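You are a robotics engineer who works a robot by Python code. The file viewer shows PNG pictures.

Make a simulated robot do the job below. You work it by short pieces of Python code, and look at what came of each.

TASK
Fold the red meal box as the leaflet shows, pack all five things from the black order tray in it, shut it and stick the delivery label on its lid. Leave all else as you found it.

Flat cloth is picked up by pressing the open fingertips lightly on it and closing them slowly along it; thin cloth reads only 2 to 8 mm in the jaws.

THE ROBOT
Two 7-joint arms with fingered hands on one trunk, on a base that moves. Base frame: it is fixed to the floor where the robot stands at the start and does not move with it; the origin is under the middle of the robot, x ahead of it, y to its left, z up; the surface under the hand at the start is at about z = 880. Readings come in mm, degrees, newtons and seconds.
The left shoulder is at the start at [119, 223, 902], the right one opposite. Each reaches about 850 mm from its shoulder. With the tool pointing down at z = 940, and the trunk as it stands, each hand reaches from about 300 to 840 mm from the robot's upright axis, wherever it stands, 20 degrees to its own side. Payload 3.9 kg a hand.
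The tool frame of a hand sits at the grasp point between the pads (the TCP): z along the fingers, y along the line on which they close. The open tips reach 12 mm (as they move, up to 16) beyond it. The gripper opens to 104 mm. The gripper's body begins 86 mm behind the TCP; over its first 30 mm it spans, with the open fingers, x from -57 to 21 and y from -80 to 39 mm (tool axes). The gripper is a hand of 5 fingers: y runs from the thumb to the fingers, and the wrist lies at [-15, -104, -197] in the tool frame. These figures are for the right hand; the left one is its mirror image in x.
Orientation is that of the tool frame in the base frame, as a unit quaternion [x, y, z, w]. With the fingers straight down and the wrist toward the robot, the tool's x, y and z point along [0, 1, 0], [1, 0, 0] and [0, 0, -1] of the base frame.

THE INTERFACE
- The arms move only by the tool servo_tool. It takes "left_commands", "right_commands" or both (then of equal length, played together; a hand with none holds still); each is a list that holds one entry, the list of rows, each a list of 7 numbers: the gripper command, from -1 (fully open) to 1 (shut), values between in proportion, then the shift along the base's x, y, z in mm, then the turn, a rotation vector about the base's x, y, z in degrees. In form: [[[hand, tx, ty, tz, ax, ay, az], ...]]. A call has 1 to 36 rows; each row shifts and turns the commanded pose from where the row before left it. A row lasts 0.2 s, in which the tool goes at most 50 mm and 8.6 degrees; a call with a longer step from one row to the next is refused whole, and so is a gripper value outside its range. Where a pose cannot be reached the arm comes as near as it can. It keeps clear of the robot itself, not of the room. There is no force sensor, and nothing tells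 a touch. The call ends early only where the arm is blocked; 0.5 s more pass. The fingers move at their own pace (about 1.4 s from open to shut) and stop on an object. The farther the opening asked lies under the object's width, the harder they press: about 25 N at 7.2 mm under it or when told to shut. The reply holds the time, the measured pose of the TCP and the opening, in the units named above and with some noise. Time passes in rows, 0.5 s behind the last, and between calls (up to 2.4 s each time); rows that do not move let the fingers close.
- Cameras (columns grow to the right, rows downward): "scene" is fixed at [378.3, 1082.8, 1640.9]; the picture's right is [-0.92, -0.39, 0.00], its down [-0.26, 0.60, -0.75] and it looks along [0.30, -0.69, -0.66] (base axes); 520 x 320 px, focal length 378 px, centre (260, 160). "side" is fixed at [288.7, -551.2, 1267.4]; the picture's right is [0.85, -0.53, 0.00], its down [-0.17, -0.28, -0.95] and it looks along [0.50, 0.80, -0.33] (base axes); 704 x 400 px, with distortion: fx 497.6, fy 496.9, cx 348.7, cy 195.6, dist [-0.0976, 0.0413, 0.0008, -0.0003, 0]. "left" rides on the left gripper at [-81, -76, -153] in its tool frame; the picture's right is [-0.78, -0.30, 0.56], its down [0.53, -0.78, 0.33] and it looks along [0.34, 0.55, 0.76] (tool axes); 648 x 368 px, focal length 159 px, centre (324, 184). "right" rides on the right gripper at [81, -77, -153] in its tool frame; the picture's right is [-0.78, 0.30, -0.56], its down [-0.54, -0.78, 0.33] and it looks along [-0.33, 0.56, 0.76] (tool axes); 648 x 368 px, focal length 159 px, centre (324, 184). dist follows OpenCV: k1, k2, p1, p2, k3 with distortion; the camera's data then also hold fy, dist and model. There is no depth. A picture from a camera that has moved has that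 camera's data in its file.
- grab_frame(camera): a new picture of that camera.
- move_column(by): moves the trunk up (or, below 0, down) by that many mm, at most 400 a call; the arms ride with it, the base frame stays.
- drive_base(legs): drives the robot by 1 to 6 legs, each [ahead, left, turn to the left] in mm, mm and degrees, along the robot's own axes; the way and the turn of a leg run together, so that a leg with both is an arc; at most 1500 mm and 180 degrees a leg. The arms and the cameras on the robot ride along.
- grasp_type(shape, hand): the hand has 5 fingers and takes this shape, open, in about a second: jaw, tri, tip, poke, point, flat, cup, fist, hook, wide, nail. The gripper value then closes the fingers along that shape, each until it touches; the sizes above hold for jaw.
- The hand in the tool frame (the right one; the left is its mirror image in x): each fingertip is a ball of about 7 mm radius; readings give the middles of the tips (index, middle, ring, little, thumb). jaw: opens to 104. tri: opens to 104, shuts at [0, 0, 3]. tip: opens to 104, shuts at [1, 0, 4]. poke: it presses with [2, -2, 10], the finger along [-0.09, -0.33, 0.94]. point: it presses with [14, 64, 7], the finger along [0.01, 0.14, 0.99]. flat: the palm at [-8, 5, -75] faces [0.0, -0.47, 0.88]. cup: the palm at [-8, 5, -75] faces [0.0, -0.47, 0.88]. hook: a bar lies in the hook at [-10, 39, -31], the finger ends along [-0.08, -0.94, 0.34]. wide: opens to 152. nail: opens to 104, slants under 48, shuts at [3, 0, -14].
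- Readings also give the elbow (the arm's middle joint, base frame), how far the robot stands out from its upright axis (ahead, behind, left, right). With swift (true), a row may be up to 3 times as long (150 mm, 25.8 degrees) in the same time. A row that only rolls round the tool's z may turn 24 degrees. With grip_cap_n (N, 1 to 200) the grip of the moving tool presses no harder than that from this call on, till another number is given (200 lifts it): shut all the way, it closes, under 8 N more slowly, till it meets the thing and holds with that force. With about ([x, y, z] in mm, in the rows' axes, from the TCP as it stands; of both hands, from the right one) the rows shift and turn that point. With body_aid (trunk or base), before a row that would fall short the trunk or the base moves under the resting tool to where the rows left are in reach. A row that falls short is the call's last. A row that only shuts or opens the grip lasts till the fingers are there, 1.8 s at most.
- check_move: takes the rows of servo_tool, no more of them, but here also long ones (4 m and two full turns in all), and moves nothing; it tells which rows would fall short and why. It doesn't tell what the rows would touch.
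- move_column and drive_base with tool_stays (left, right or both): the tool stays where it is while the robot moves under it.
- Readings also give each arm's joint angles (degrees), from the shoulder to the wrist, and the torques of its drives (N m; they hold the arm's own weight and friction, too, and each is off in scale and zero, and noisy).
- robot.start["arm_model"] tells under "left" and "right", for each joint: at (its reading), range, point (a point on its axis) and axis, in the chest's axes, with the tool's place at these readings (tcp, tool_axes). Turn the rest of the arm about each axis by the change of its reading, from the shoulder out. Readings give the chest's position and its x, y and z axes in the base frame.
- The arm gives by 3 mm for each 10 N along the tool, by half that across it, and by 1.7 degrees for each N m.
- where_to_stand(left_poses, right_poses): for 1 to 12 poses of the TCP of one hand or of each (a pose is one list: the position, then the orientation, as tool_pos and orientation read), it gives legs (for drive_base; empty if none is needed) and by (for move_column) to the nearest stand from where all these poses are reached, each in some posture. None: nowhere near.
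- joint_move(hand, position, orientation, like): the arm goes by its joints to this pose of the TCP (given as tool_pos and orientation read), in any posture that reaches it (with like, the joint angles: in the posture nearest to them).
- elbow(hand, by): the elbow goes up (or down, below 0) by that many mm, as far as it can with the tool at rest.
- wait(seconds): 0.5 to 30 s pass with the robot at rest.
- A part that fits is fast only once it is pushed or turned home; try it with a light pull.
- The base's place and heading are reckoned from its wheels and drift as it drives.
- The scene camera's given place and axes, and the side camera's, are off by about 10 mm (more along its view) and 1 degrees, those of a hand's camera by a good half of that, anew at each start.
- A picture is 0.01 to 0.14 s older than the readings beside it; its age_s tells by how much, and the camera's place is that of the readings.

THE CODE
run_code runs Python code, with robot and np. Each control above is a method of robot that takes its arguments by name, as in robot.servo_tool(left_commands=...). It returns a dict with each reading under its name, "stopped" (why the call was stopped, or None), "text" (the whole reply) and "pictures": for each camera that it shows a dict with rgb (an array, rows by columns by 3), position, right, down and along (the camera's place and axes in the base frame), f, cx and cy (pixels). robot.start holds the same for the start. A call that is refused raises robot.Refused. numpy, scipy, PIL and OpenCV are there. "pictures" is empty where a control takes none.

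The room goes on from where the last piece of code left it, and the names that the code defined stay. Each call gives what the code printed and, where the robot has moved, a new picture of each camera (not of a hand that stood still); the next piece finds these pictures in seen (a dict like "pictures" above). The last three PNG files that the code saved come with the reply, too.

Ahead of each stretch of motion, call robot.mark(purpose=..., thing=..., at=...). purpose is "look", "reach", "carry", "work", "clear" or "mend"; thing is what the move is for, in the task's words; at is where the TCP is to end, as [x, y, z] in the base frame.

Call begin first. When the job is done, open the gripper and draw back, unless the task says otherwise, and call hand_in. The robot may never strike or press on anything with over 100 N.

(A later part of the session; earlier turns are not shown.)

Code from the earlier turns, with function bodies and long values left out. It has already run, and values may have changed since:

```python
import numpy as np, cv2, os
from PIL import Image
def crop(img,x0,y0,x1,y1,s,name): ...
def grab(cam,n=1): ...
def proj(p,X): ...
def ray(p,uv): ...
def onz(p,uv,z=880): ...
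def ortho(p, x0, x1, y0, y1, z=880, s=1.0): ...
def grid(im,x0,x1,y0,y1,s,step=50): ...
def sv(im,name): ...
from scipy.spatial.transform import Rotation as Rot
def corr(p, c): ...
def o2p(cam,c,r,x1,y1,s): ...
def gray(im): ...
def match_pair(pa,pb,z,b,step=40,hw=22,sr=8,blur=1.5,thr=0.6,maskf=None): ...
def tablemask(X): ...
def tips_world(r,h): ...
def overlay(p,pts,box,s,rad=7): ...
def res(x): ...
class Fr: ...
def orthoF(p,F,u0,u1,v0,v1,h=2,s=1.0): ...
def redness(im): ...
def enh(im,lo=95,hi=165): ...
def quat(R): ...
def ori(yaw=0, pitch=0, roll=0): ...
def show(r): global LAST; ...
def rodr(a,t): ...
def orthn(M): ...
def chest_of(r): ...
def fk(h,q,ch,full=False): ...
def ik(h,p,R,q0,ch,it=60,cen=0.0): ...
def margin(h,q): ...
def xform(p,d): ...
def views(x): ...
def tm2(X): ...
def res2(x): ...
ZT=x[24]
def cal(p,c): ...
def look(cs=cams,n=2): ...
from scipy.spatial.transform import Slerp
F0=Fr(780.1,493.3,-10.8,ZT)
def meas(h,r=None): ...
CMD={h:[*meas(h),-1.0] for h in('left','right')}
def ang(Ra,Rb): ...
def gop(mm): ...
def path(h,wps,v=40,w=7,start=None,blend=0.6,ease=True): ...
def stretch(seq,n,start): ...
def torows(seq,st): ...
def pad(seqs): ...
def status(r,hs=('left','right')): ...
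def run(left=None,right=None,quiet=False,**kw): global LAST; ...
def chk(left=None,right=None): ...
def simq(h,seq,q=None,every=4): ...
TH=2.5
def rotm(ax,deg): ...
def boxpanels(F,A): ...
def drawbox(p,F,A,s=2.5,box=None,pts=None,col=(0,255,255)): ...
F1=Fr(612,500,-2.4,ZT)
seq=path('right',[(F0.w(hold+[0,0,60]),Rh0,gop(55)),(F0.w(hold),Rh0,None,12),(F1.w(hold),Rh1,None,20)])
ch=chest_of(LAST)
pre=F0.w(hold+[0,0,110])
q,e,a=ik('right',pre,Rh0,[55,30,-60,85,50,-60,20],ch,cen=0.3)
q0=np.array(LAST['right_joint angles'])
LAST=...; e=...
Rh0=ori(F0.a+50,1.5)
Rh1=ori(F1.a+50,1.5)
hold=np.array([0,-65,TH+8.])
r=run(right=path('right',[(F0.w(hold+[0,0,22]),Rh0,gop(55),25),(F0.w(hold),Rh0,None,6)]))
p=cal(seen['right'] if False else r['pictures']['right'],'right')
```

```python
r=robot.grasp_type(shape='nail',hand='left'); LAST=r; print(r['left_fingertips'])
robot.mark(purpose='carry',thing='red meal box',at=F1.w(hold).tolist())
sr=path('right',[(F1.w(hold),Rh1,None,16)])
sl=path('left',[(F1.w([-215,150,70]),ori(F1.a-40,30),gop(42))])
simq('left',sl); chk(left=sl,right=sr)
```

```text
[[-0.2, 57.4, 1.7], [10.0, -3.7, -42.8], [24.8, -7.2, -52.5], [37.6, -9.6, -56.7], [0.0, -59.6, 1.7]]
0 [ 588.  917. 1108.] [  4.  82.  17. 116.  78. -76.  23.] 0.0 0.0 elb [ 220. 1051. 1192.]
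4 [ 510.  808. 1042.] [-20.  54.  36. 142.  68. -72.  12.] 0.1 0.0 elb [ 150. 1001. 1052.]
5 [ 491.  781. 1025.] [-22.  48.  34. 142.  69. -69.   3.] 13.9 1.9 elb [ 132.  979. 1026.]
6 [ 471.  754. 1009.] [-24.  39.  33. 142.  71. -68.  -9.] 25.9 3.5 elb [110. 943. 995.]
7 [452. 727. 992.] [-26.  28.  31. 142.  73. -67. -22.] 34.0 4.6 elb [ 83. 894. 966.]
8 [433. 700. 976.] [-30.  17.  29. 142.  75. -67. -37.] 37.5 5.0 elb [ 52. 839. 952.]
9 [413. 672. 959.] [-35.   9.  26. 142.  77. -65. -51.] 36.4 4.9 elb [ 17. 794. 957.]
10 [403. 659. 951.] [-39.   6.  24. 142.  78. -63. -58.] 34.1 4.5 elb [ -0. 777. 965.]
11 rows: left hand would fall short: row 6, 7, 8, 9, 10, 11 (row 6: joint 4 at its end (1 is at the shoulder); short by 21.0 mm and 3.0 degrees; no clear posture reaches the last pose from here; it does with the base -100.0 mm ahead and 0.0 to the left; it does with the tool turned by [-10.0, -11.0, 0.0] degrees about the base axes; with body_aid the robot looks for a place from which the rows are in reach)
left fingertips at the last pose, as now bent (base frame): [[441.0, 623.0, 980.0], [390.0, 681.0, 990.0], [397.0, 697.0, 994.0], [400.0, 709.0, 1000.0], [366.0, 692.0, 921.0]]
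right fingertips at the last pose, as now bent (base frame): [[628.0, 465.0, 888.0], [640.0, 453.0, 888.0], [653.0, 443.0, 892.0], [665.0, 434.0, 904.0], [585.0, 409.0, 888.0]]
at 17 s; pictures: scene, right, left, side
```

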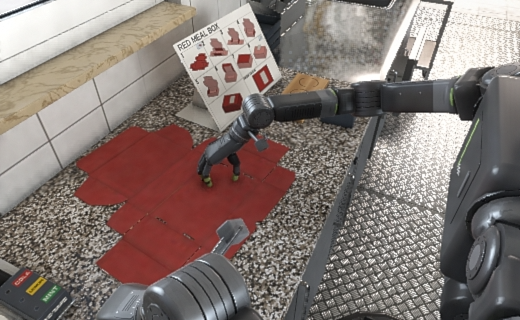

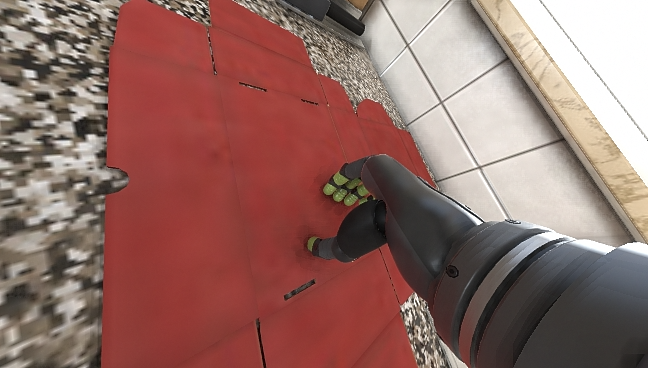

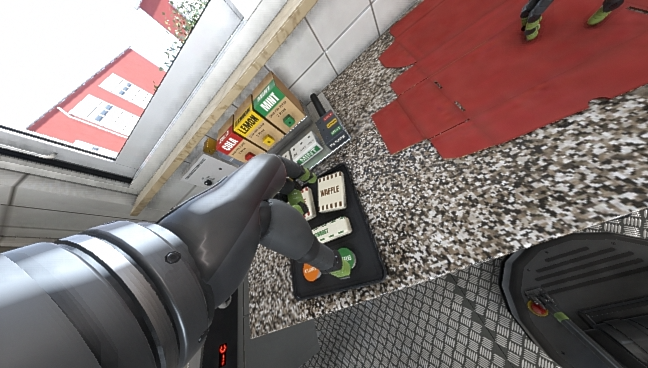

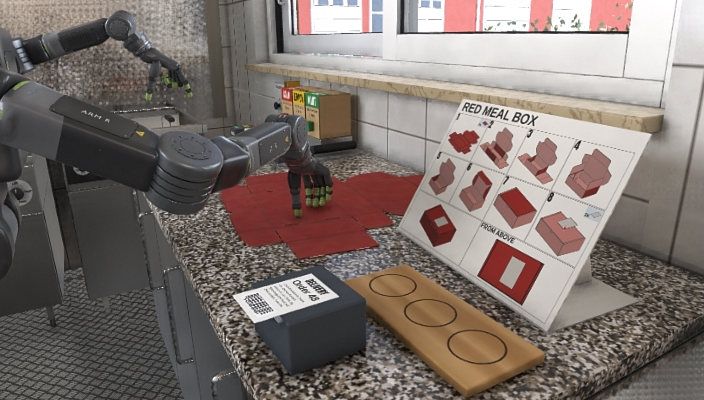

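```python
Rl=ori(F0.a-15,5)
tgt=F0.w([-167+8,85,35])
robot.mark(purpose='reach',thing='front wall of the red meal box',at=tgt.tolist())
sl=path('left',[(F0.w([-167+4,100,80]),Rl,gop(44)),(tgt,Rl,None,20)])
simq('left',sl); r=run(left=sl)
print(r['left_fingertips']); print(F0.l(tips_world(r,'left')))
L=look(['left','right'])
sv(drawbox(L['left'],None,{},6,box=(230,130,420,300),pts=tips_world(r,'left')),'a.png')
u=proj(L['right'],tgt)[0].astype(int); print(u)
sv(drawbox(L['right'],None,{},8,box=(u[0]-70,u[1]-70,u[0]+70,u[1]+60),pts=tips_world(r,'left')),'b.png')
```

```text
0 [ 600.  914. 1108.] [  2.  96.   9. 114.  84. -63.  26.] 0.0 0.0 elb [ 218. 1052. 1267.]
4 [ 617.  783. 1042.] [-32. 119.  21. 123.  69. -35.  55.] 0.0 0.0 elb [ 302. 1007. 1356.]
8 [635. 652. 976.] [-59. 137.  38. 120.  41. -34.  85.] 0.1 0.0 elb [ 418.  933. 1341.]
10 [639. 616. 942.] [-64. 145.  37. 117.  31. -33.  97.] 4.6 0.3 elb [ 450.  896. 1333.]
11 [640. 610. 925.] [-64. 145.  35. 118.  27. -32. 101.] 19.1 1.1 elb [ 450.  897. 1332.]
12 [640. 607. 916.] [-64. 145.  34. 118.  25. -31. 103.] 26.6 1.5 elb [ 450.  897. 1332.]
t 20.8 stopped: None
  left [640.5 611.3 932.5] err [ 0.66  4.71 16.65] rot [ 0.  -0.2 -0.2] nail 43.2 q [-66. 146.  38. 117.  29. -35.  99.] elb [ 461.  888. 1323.]
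  right [768.3 428.9 896.1] err [ 0.38 -0.55  4.75] rot [-0.3  0.2 -0.1] jaw 55.2 q [ 62.  22. -64.  70.  60. -55.   1.] elb [ 446.  168. 1086.]
[[-1.2, 29.1, -14.2], [9.5, -4.3, -46.7], [24.9, -6.5, -54.5], [37.2, -8.4, -62.1], [-0.7, -30.2, -14.5]]
[[-132.84   81.29   68.43]
 [-165.    101.06   97.79]
 [-163.76  116.67  105.39]
 [-163.02  129.2   112.81]
 [-189.72   97.29   63.34]]
[107  49]
at 21 s; pictures: scene, left, side, a.png, b.png
```

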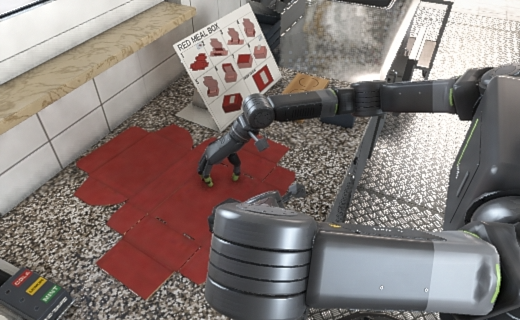

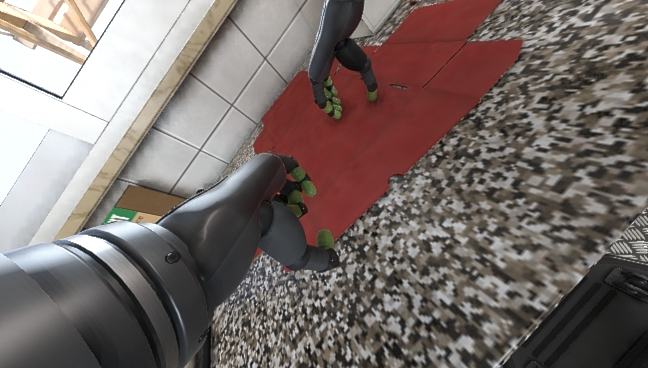

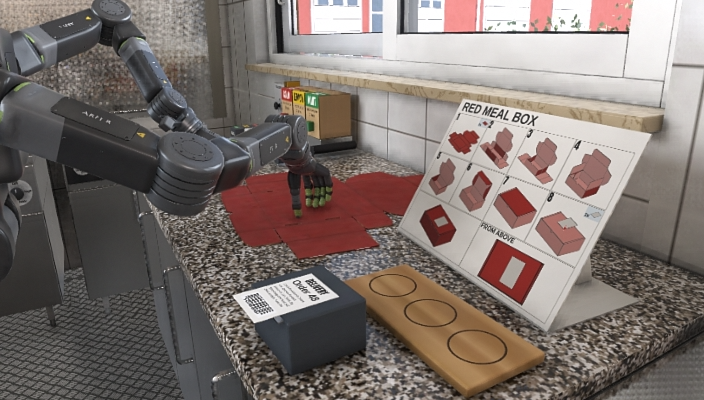

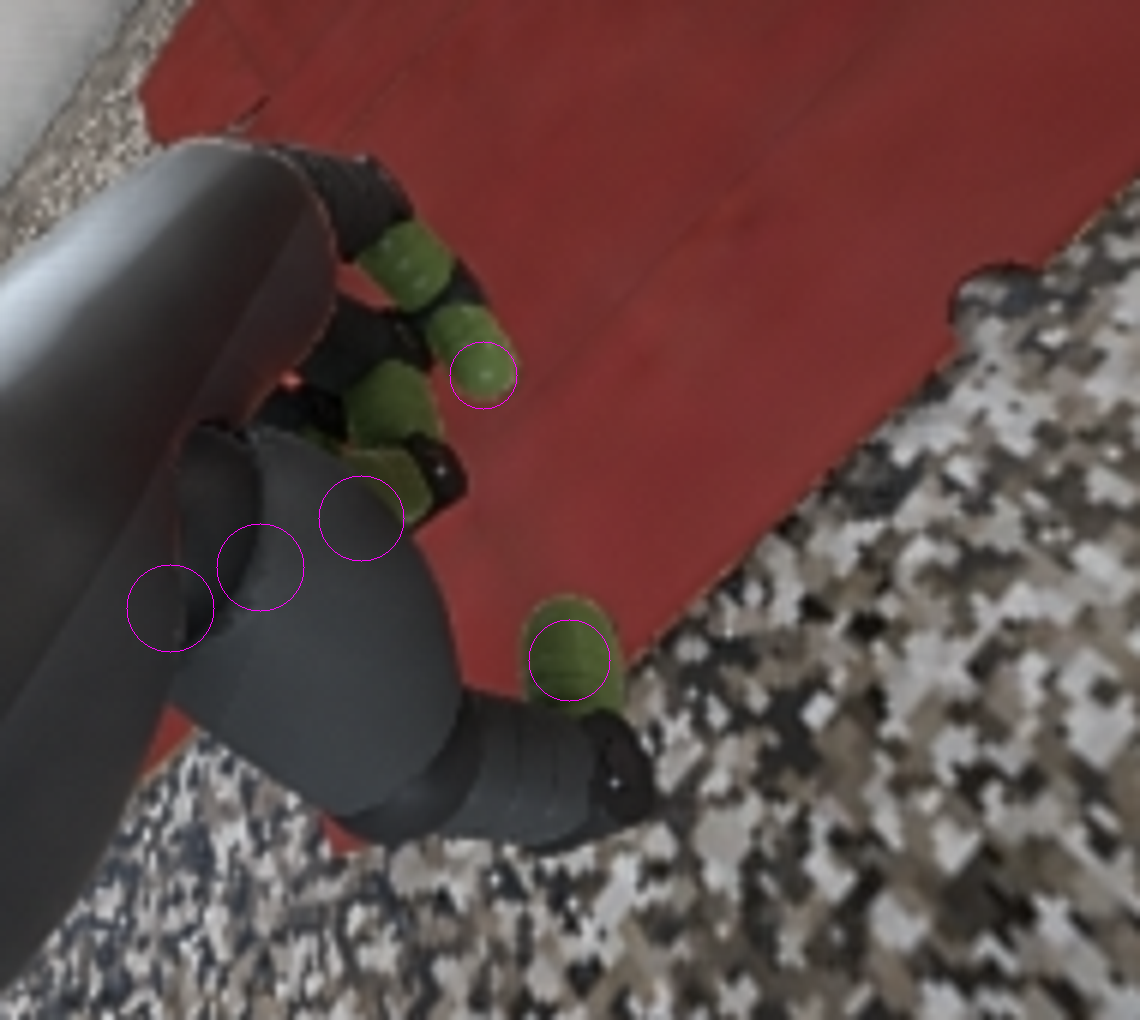

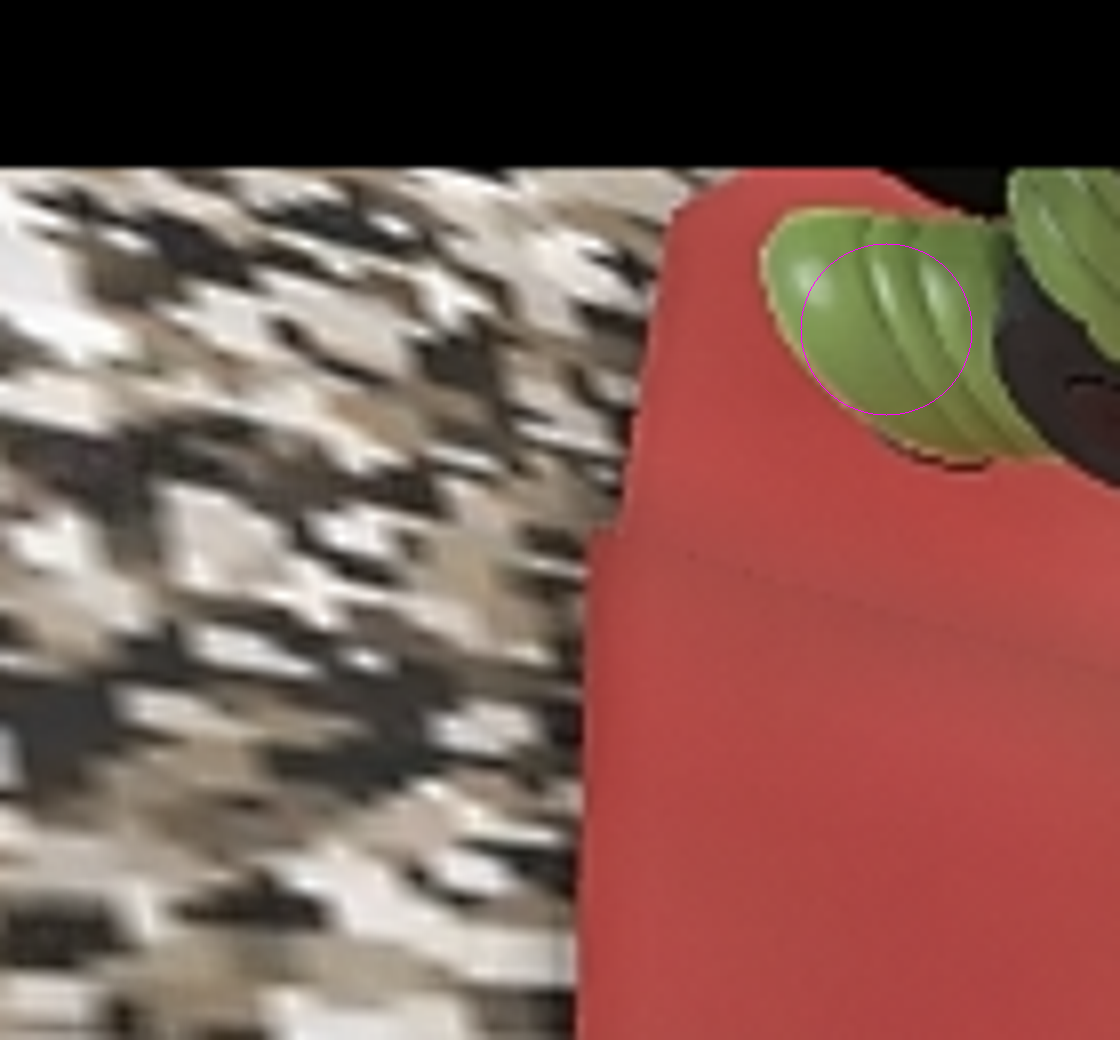

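```python
print(r['text'])
print(tips_world(r,'right'))
ch=chest_of(LAST)
pre=F0.w([-167+4,90,85])
q,e,a=ik('left',pre,Rl,[55,30,-60,85,50,-60,20],ch,cen=0.3); print(q,e,a,fk('left',q,ch,True)[2][3])
q0=np.array(LAST['left_joint angles'])
for t in np.linspace(0,1,9): print(fk('left',q0+(q-q0)*t,ch)[0].round(0),fk('left',q0+(q-q0)*t,ch,True)[2][3].round(0))
```

```text
time_s: 20.8
left_tool_pos: [640.5, 611.3, 932.5]
left_orientation: [0.847, 0.529, 0.025, 0.038]
left_opening: 43.2
left_shape: nail
left_fingertips: [[-1.2, 29.1, -14.2], [9.5, -4.3, -46.7], [24.9, -6.5, -54.5], [37.2, -8.4, -62.1], [-0.7, -30.2, -14.5]]
left_joint angles: [-66.2, 146.5, 38.3, 116.7, 29.1, -34.8, 99.2]
left_joint torques: [18.71, 1.34, 4.63, -0.99, -0.51, -0.35, 0.06]
left_elbow: [460.6, 887.9, 1323.0]
left hand out of reach, approached as far as the arm can: row 12 (row 12: joint 1, 2 at its end (1 is at the shoulder); short by 6.0 mm and 0.0 degrees)
right_tool_pos: [768.3, 428.9, 896.1]
right_orientation: [0.43, 0.903, 0.009, 0.005]
right_opening: 55.2
right_shape: jaw
right_fingertips: [[6.2, 35.4, 4.0], [-10.4, 34.0, 3.9], [-27.0, 35.6, 0.2], [-42.4, 36.9, -11.8], [0.5, -36.0, 2.7]]
right_joint angles: [61.7, 21.5, -64.3, 70.1, 59.6, -54.9, 0.7]
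right_joint torques: [15.25, 1.37, 4.85, 2.63, -0.18, 0.49, -0.18]
right_elbow: [445.9, 167.9, 1086.0]
left joints allow a turn about the tool's z of: [20.0, 0.0]
trunk travel left (down, up): [-343.0, 49.0]
robot x, y, heading: [166.0, 504.5, -1.8]
stands out: [672.0, 340.0, 471.0, 405.0]
chest position: [143.2, 505.8, 1227.5]
chest axes: [[0.9994, -0.0332, -0.0115], [0.0332, 0.9994, -0.0005], [0.0115, 0.0001, 0.9999]]
[[791.94 456.07 892.82]
 [801.31 442.3  892.91]
 [812.95 430.38 896.67]
 [823.47 419.1  908.71]
 [740.09 406.63 892.66]]
[ 57.    46.66 -63.86 118.57  42.43 -68.96  43.54] 0.0001603345278549757 3.738762779348421e-05 [ 398.79  945.06 1103.61]
[637. 610. 934.] [ 457.  887. 1324.]
[684. 768. 991.] [ 390.  949. 1360.]
[ 673.  895. 1027.] [ 316.  999. 1358.]
[ 638.  970. 1023.] [ 255. 1033. 1321.]
[610. 982. 986.] [ 221. 1051. 1259.]
[607. 933. 945.] [ 224. 1050. 1189.]
[623. 840. 924.] [ 262. 1031. 1131.]
[638. 725. 933.] [ 326.  995. 1099.]
[637. 612. 966.] [ 399.  945. 1104.]
at 21 s; pictures: none, as the robot has not moved
```

```python
robot.mark(purpose='mend',thing='left arm posture for the front wall',at=F0.w([-165,110,130]).tolist())
CMD['left']=[*meas('left'),gop(44)]
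r=run(left=path('left',[(CMD['left'][0]+[0,25,70],None,None)]))
pre=F0.w([-165,110,130])
q,e,a=ik('left',pre,Rl,[55,30,-60,85,50,-60,20],ch,cen=0.3); print(q)
try:
    r=robot.joint_move(hand='left',position=pre.tolist(),orientation=quat(Rl),like=q.tolist()); LAST=r
    CMD['left']=[pre,Rl,gop(44)]; status(r)
except robot.Refused as e: print('refused',e)
```

```text
t 21.7 stopped: None
  left [ 639.6  635.4 1003.8] err [-0.9 -0.9  1.3] rot [-0.   0.   0.1] nail 43.2 q [-53. 141.  36. 120.  46. -31.  85.] elb [ 415.  915. 1370.]
  right [767.2 430.3 894.9] err [-0.72  0.85  3.55] rot [-0.3  0.2 -0.1] jaw 55.1 q [ 62.  21. -64.  70.  60. -55.   1.] elb [ 446.  168. 1086.]
[ 65.07  51.04 -64.97 120.09  51.   -69.65  42.66]
t 26.4 stopped: None
  left [ 639.4  633.  1011.9] err [0.77 0.73 1.05] rot [ 0.2  0.1 -0.3] nail 43.2 q [ 63.  50. -63. 120.  51. -71.  42.] elb [ 399.  962. 1135.]
  right [768.1 427.7 896.1] err [ 0.18 -1.75  4.75] rot [-0.3  0.2 -0. ] jaw 55.2 q [ 62.  22. -65.  70.  60. -54.   0.] elb [ 449.  168. 1085.]
at 26 s; pictures: scene, left, side
```

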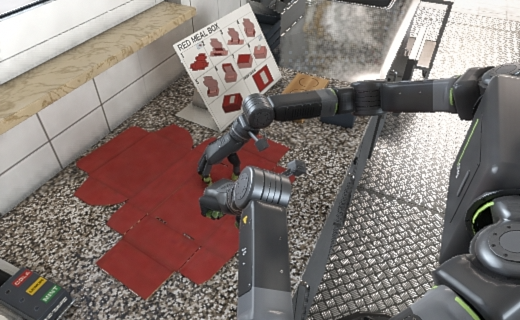

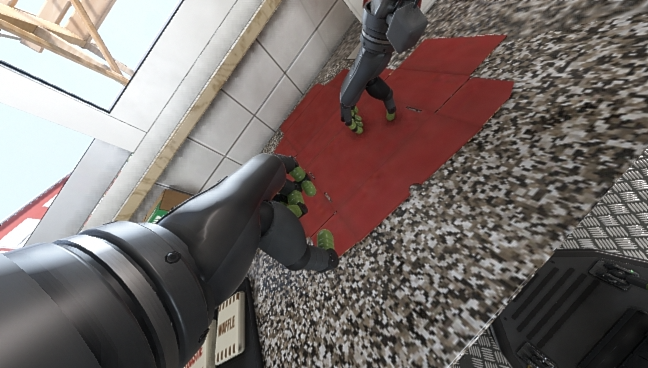

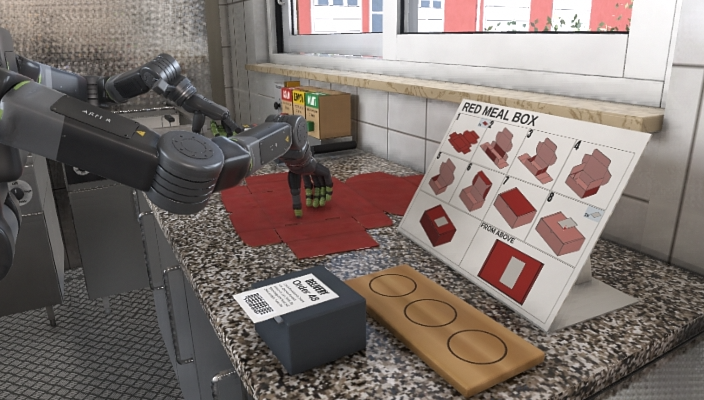

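```python
THN=np.array([-0.5,-30.2,-14.5])
def at(X,R,pt): return np.asarray(X,float)-R@np.asarray(pt,float)
Rl=ori(F0.a-12,5)
X0=F0.w([-167-20,85,6.5])
robot.mark(purpose='reach',thing='front wall of the red meal box',at=at(X0,Rl,THN).tolist())
sl=path('left',[(at(X0+[0,0,18],Rl,THN),Rl,None,30),(at(X0,Rl,THN),Rl,None,6)])
r=run(left=sl)
print(r['left_fingertips']); print(F0.l(tips_world(r,'left'))[[0,4]]); print(r['left_joint torques'])
L=look(['left','right','side'])
a=drawbox(L['left'],None,{},7,box=(270,150,390,290),pts=tips_world(r,'left')[[0,4]])
sv(a,'a.png')
u=proj(L['right'],X0)[0].astype(int); print(u)
sv(drawbox(L['right'],None,{},8,box=(u[0]-60,u[1]-70,u[0]+80,u[1]+40),pts=tips_world(r,'left')[[0,4]]),'b.png')
u=proj(L['side'],X0)[0].astype(int); print(u)
sv(drawbox(L['side'],None,{},12,box=(u[0]-40,u[1]-50,u[0]+50,u[1]+15),pts=tips_world(r,'left')[[0,4]]),'c.png')
```

```text
t 28.6 stopped: None
  left [643.3 599.6 875.8] err [ 1.87 -0.55  0.26] rot [-0.1  0.2 -0.2] nail 43.2 q [ 50.  43. -70. 112.  29. -62.  50.] elb [ 394.  928. 1067.]
  right [768.3 427.7 896.4] err [ 0.38 -1.75  5.05] rot [-0.2  0.   0.1] jaw 54.9 q [ 62.  22. -65.  70.  60. -54.   1.] elb [ 449.  169. 1086.]
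[[-1.2, 29.1, -14.2], [9.5, -4.3, -46.7], [24.9, -6.5, -54.5], [37.2, -8.4, -62.1], [-0.7, -30.2, -14.5]]
[[-127.37   71.77   11.56]
 [-185.04   84.77    6.86]]
[15.67, 4.66, 4.55, 3.64, -0.39, 0.5, -0.09]
[62 71]
[214 202]
at 29 s; pictures: scene, left, side, a.png, b.png, c.png
```

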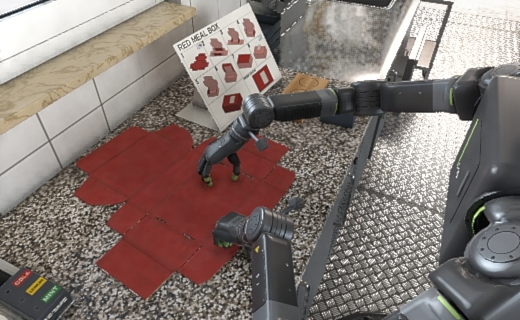

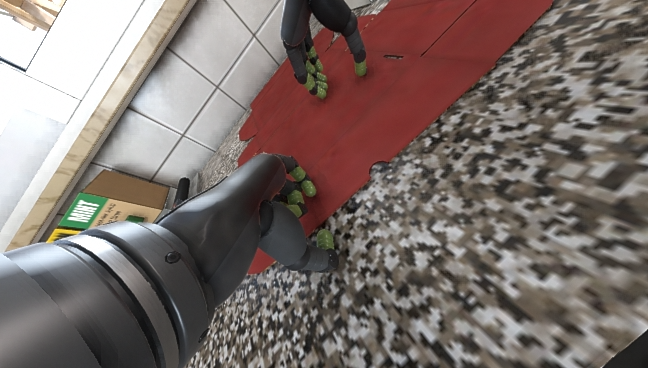

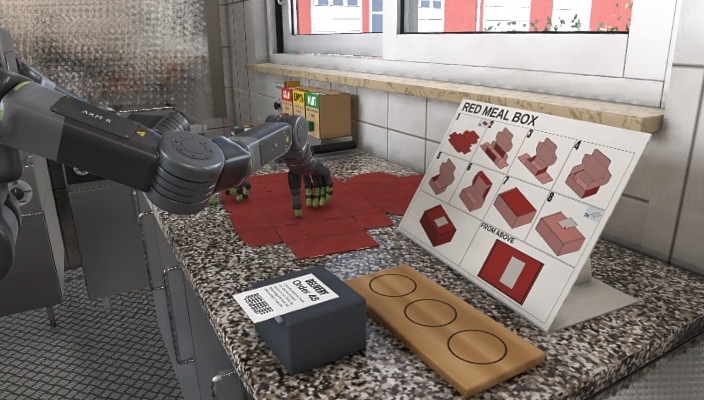

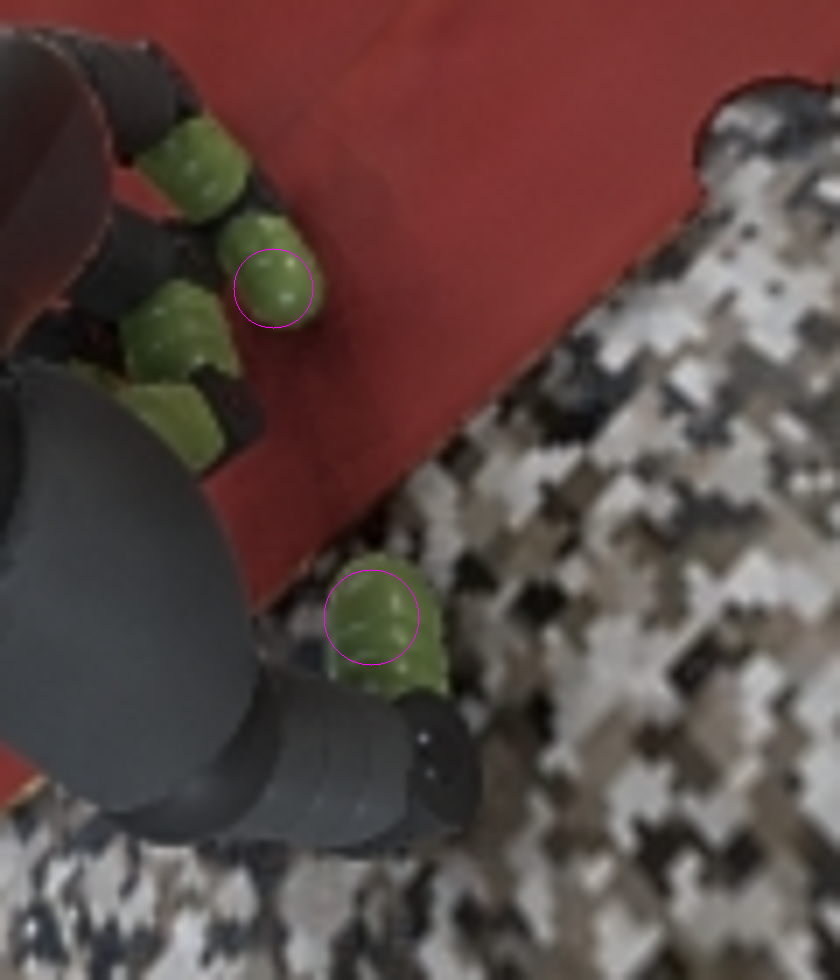

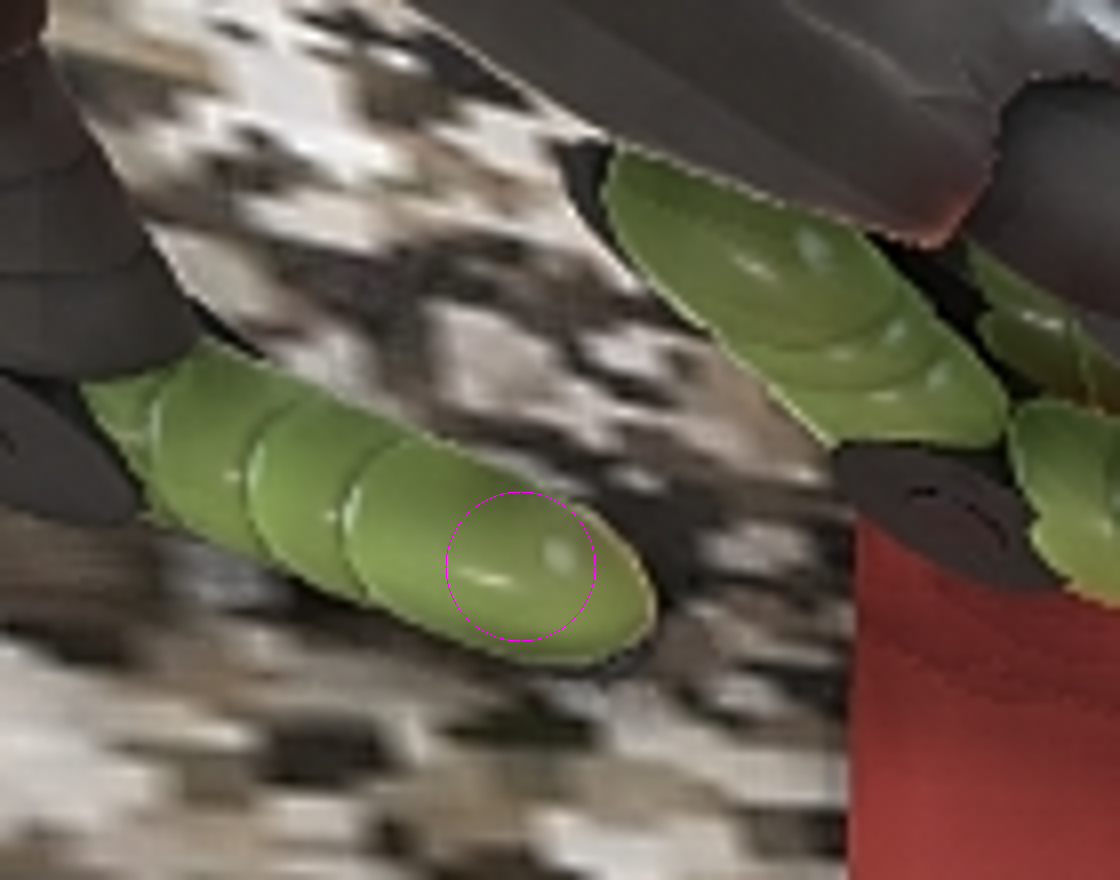

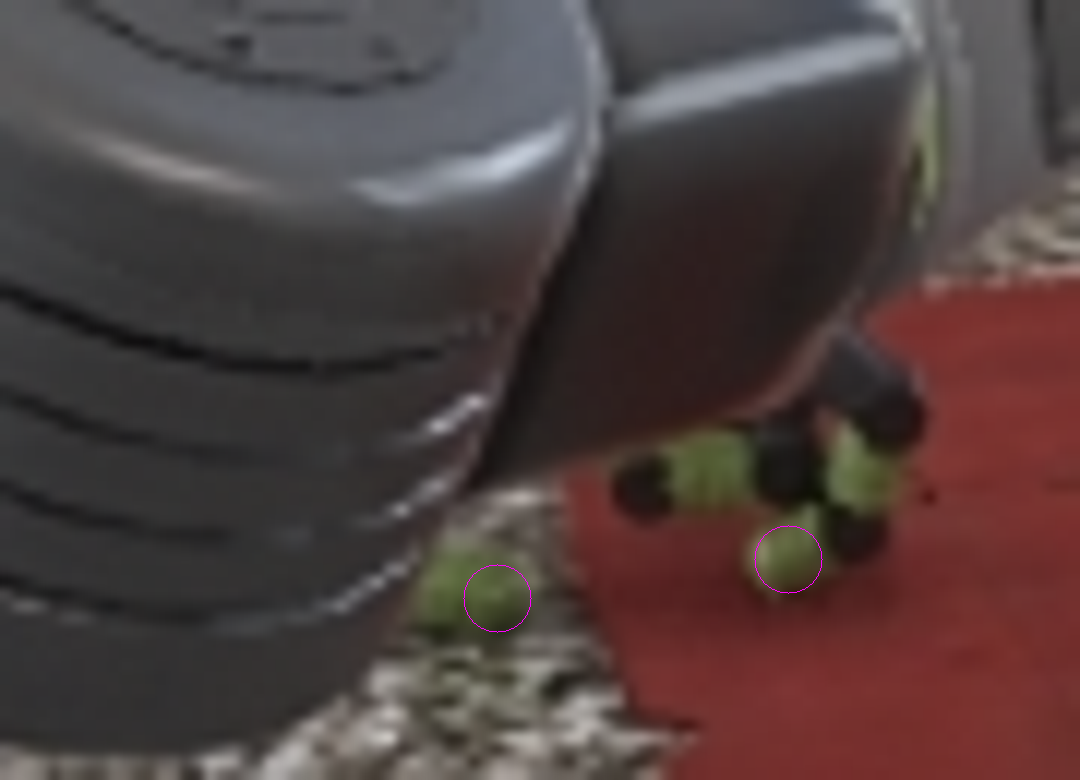

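```python
ps=np.array([robot.grab_frame(camera='left')['pictures']['left']['position'] for i in range(4)]); print(ps)
robot.mark(purpose='work',thing='front wall of the red meal box',at=at(F0.w([-167-4,85,5]),Rl,THN).tolist())
sl=path('left',[(at(F0.w([-167-17,85,4.5]),Rl,THN),Rl,None,3),(at(F0.w([-167-4,85,4.5]),Rl,THN),Rl,None,4)],ease=False,blend=0)
r=run(left=sl)
def thumbshots(r,X0):
    print(r['left_fingertips']); print(F0.l(tips_world(r,'left'))[[0,4]]); print(r['left_joint torques'])
    L=look(['left','right'])
    sv(drawbox(L['left'],F0,{},4,box=(220,100,460,300),pts=tips_world(r,'left')[[0,4]]),'a.png')
    sv(drawbox(L['right'],F0,{},5,box=(0,0,260,220),pts=tips_world(r,'left')[[0,4]]),'b.png')
    return L
L=thumbshots(r,X0)
```

```text
[[ 526.8  559.9 1021.1]
 [ 526.8  559.9 1021.1]
 [ 526.8  559.9 1021.1]
 [ 526.8  559.9 1021.1]]
t 30.1 stopped: None
  left [655.9 596.8 875. ] err [-1.25 -0.35  1.46] rot [ 0.   0.4 -0.2] nail 44.6 q [ 51.  41. -70. 108.  31. -61.  48.] elb [ 399.  920. 1063.]
  right [767.9 427.6 895.7] err [-0.02 -1.85  4.35] rot [-0.1 -0.   0.1] jaw 54.8 q [ 62.  22. -65.  70.  60. -54.   0.] elb [ 449.  169. 1086.]
[[-1.2, 29.1, -14.2], [9.5, -4.3, -46.7], [24.9, -6.5, -54.5], [37.2, -8.4, -62.1], [-0.9, -30.6, -15.0]]
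[[-114.4    71.35   10.63]
 [-172.56   84.27    6.66]]
[15.66, 4.35, 4.57, 2.88, -0.81, 0.72, -0.02]
at 30 s; pictures: scene, left, side, a.png, b.png
```

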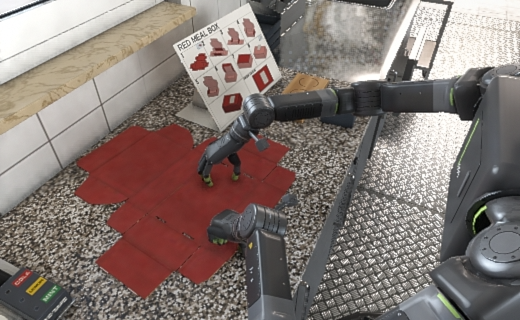

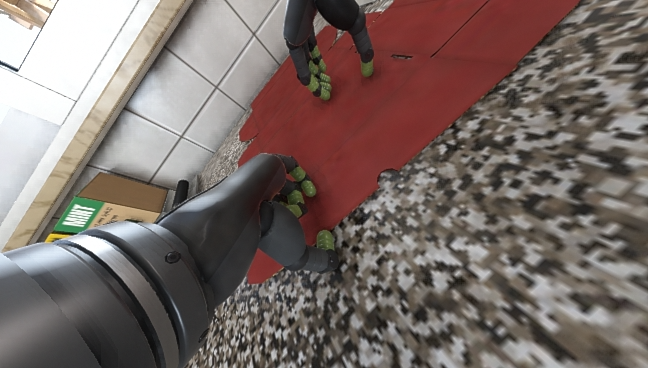

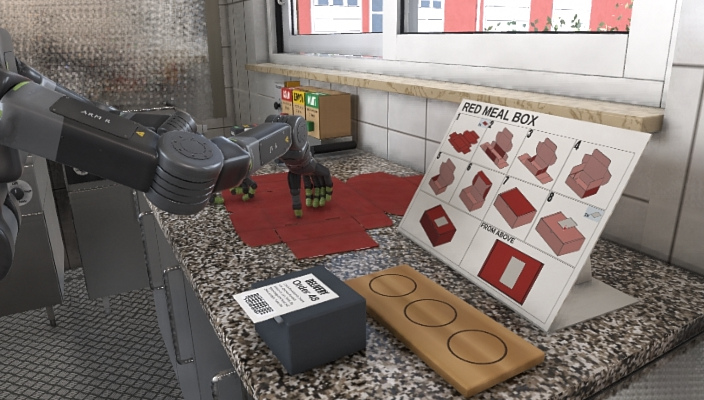

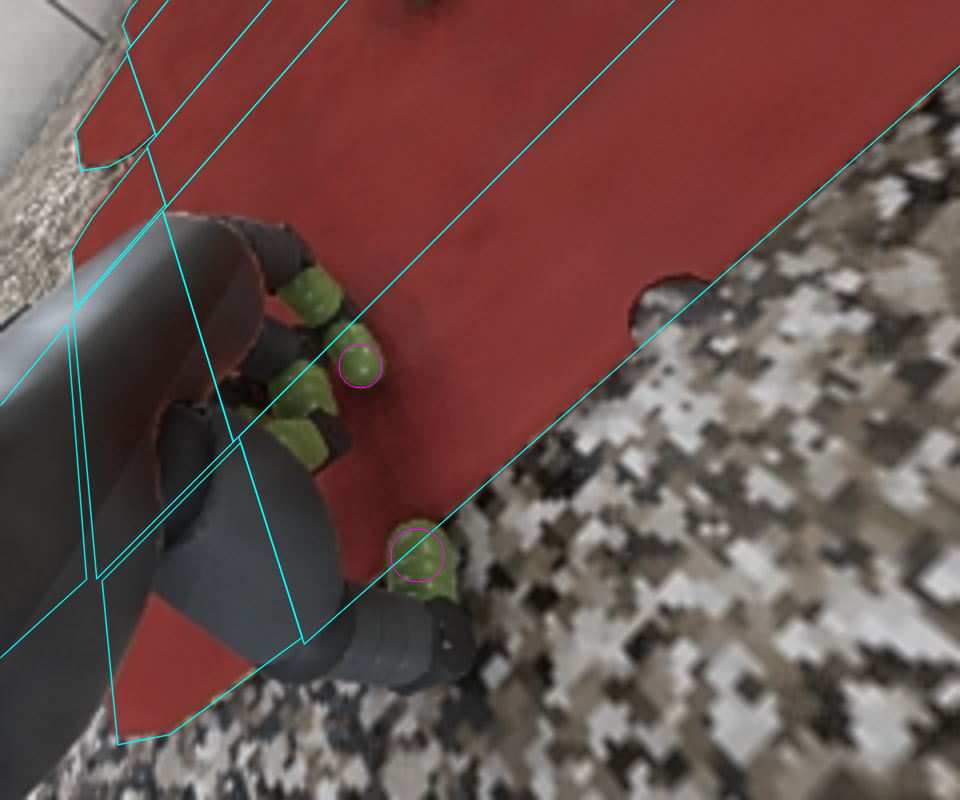

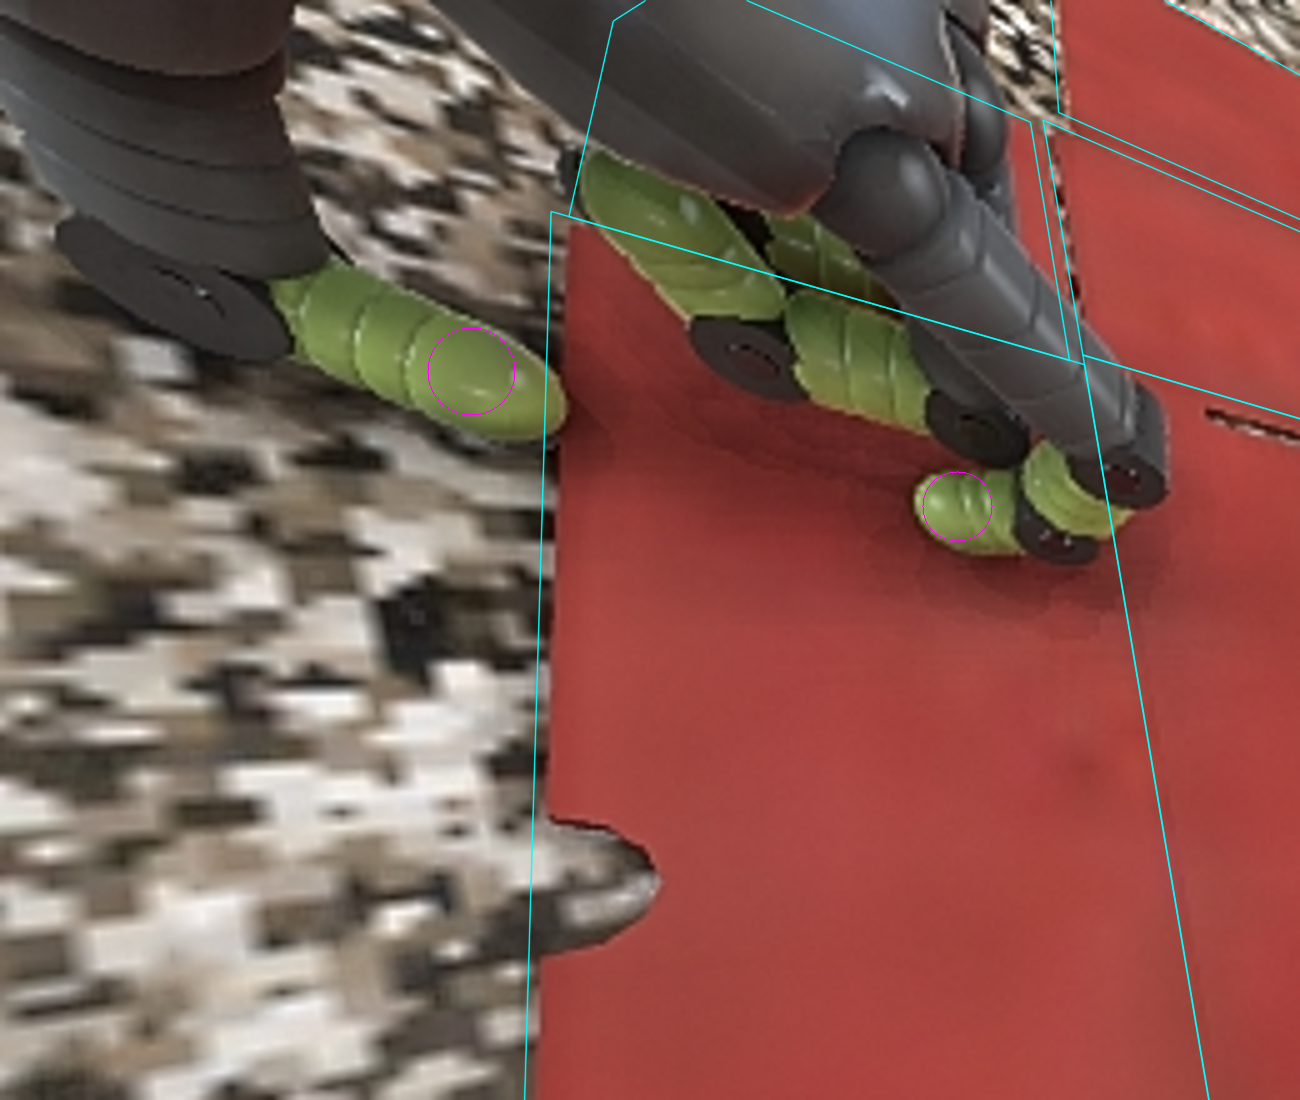

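```python
def tri(obs):
    A=np.zeros((3,3));b=np.zeros(3)
    for p,uv in obs:
        d=ray(p,uv)[0]; M=np.eye(3)-np.outer(d,d); A+=M; b+=M@p['position']
    X=np.linalg.solve(A,b); return X,[np.round(proj(p,X)[0]-uv,1) for p,uv in obs]
X,e=tri([(L['left'],(220+447/4,100+640/4)),(L['right'],(203/5,291/5))]); pm,Rm=meas('left'); print(F0.l(X),e,(X-pm)@Rm)
sl=path('left',[(at(F0.w([-167+2,85,4.5]),Rl,THN),Rl,None,3)],ease=False,blend=0)
r=run(left=sl); L=thumbshots(r,X0)
```

```text
[-194.23   86.18    9.01] [array([-0.4,  0. ]), array([-0.2,  0.5])] [ -3.63 -51.93 -19.06]
t 31.0 stopped: None
  left [660.9 595.5 874.9] err [-2.14 -0.53  1.36] rot [ 0.   0.4 -0.2] nail 43.6 q [ 51.  40. -70. 107.  31. -60.  47.] elb [ 402.  917. 1067.]
  right [768.  427.3 896.3] err [ 0.08 -2.15  4.95] rot [-0.3 -0.1  0.1] jaw 56.1 q [ 62.  22. -65.  70.  60. -54.   0.] elb [ 449.  169. 1086.]
[[-1.2, 29.1, -14.2], [9.5, -4.3, -46.7], [24.9, -6.5, -54.5], [37.2, -8.4, -62.1], [-1.3, -30.3, -14.8]]
[[-109.25   71.01   10.53]
 [-167.18   83.47    6.39]]
[16.79, 2.7, 4.73, 2.55, -0.76, 0.84, -0.01]
at 31 s; pictures: scene, left, side, a.png, b.png
```

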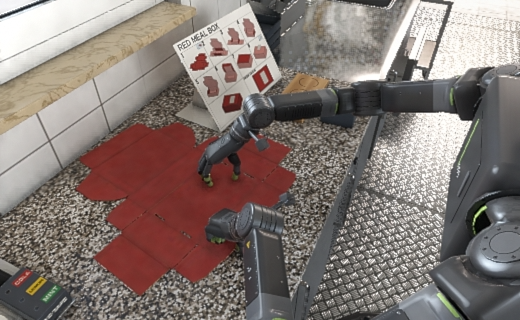

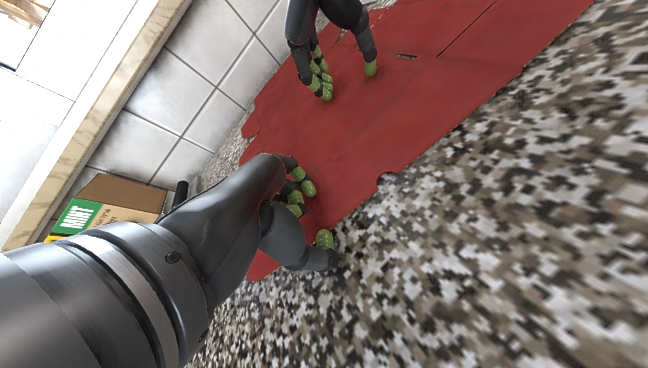

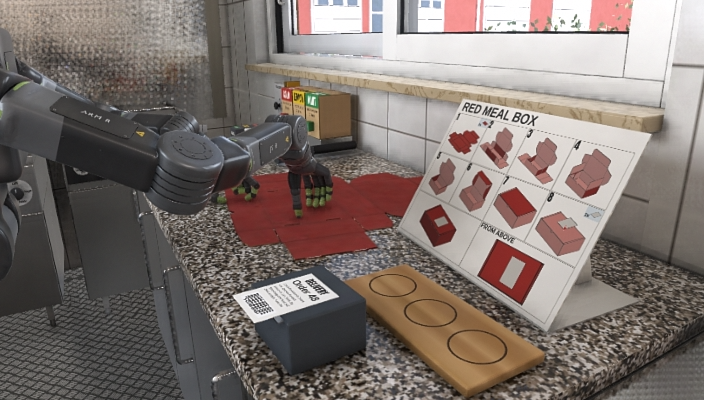

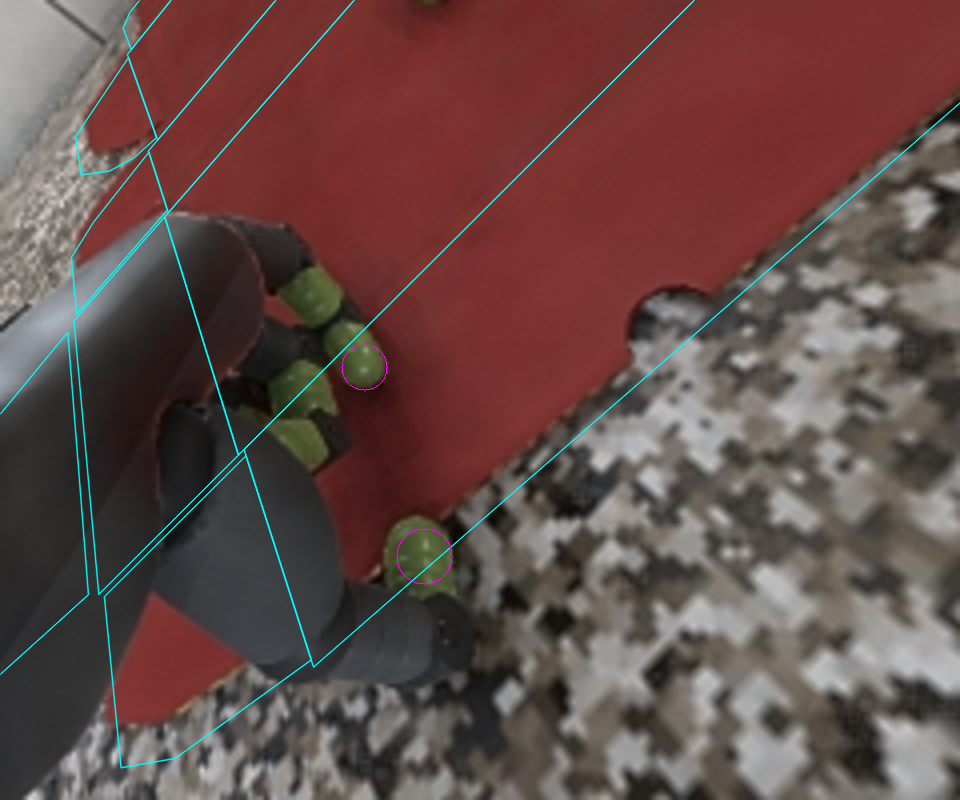

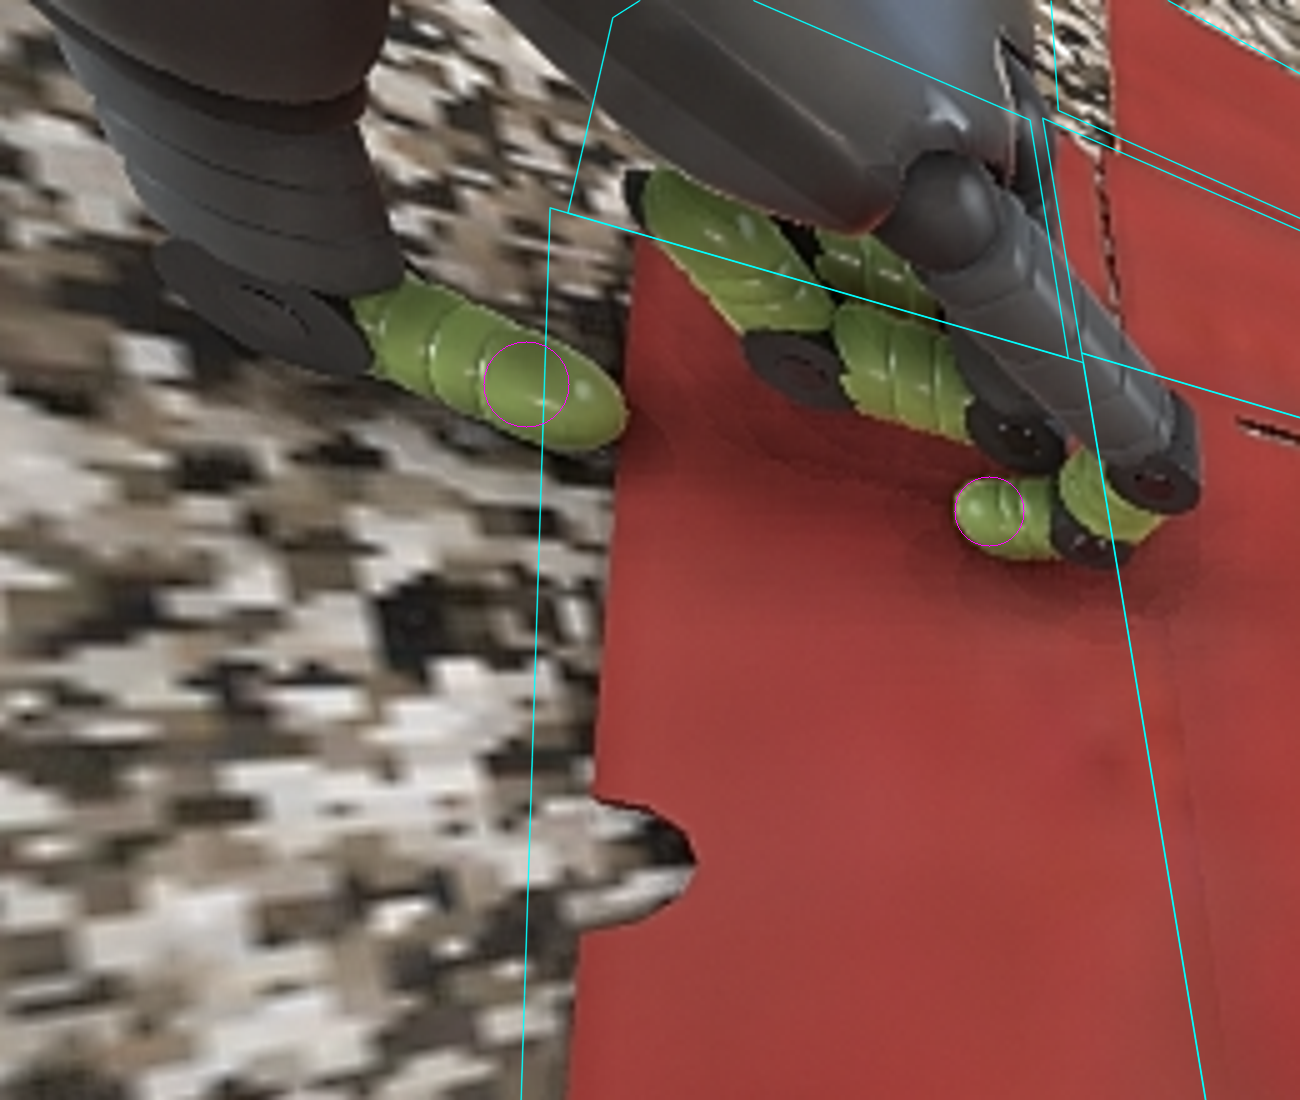

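```python
Rl2=ori(F0.a-12,9)
sl=path('left',[(at(F0.w([-167+3,85,9]),Rl,THN),Rl,None,2.5),(at(F0.w([-167+5.5,85,20]),Rl2,THN),Rl2,None,4)],ease=False,blend=0)
r=run(left=sl); L=thumbshots(r,X0)
```

```text
t 32.6 stopped: None
  left [667.7 595.3 892.1] err [0.53 0.22 0.85] rot [-0.  -0.1 -0.1] nail 43.6 q [ 50.  42. -69. 110.  27. -59.  49.] elb [ 399.  922. 1071.]
  right [768.6 427.6 895.5] err [ 0.68 -1.85  4.15] rot [-0.3  0.1  0.1] jaw 55.7 q [ 62.  22. -65.  70.  60. -54.   0.] elb [ 448.  168. 1088.]
[[-1.2, 29.1, -14.2], [9.5, -4.3, -46.7], [24.9, -6.5, -54.5], [37.2, -8.4, -62.1], [-1.3, -30.3, -14.8]]
[[-103.88   72.4    29.87]
 [-161.34   84.62   21.07]]
[16.94, 4.04, 5.38, 4.88, -0.64, 0.76, 0.05]
at 33 s; pictures: scene, left, side, a.png, b.png
```

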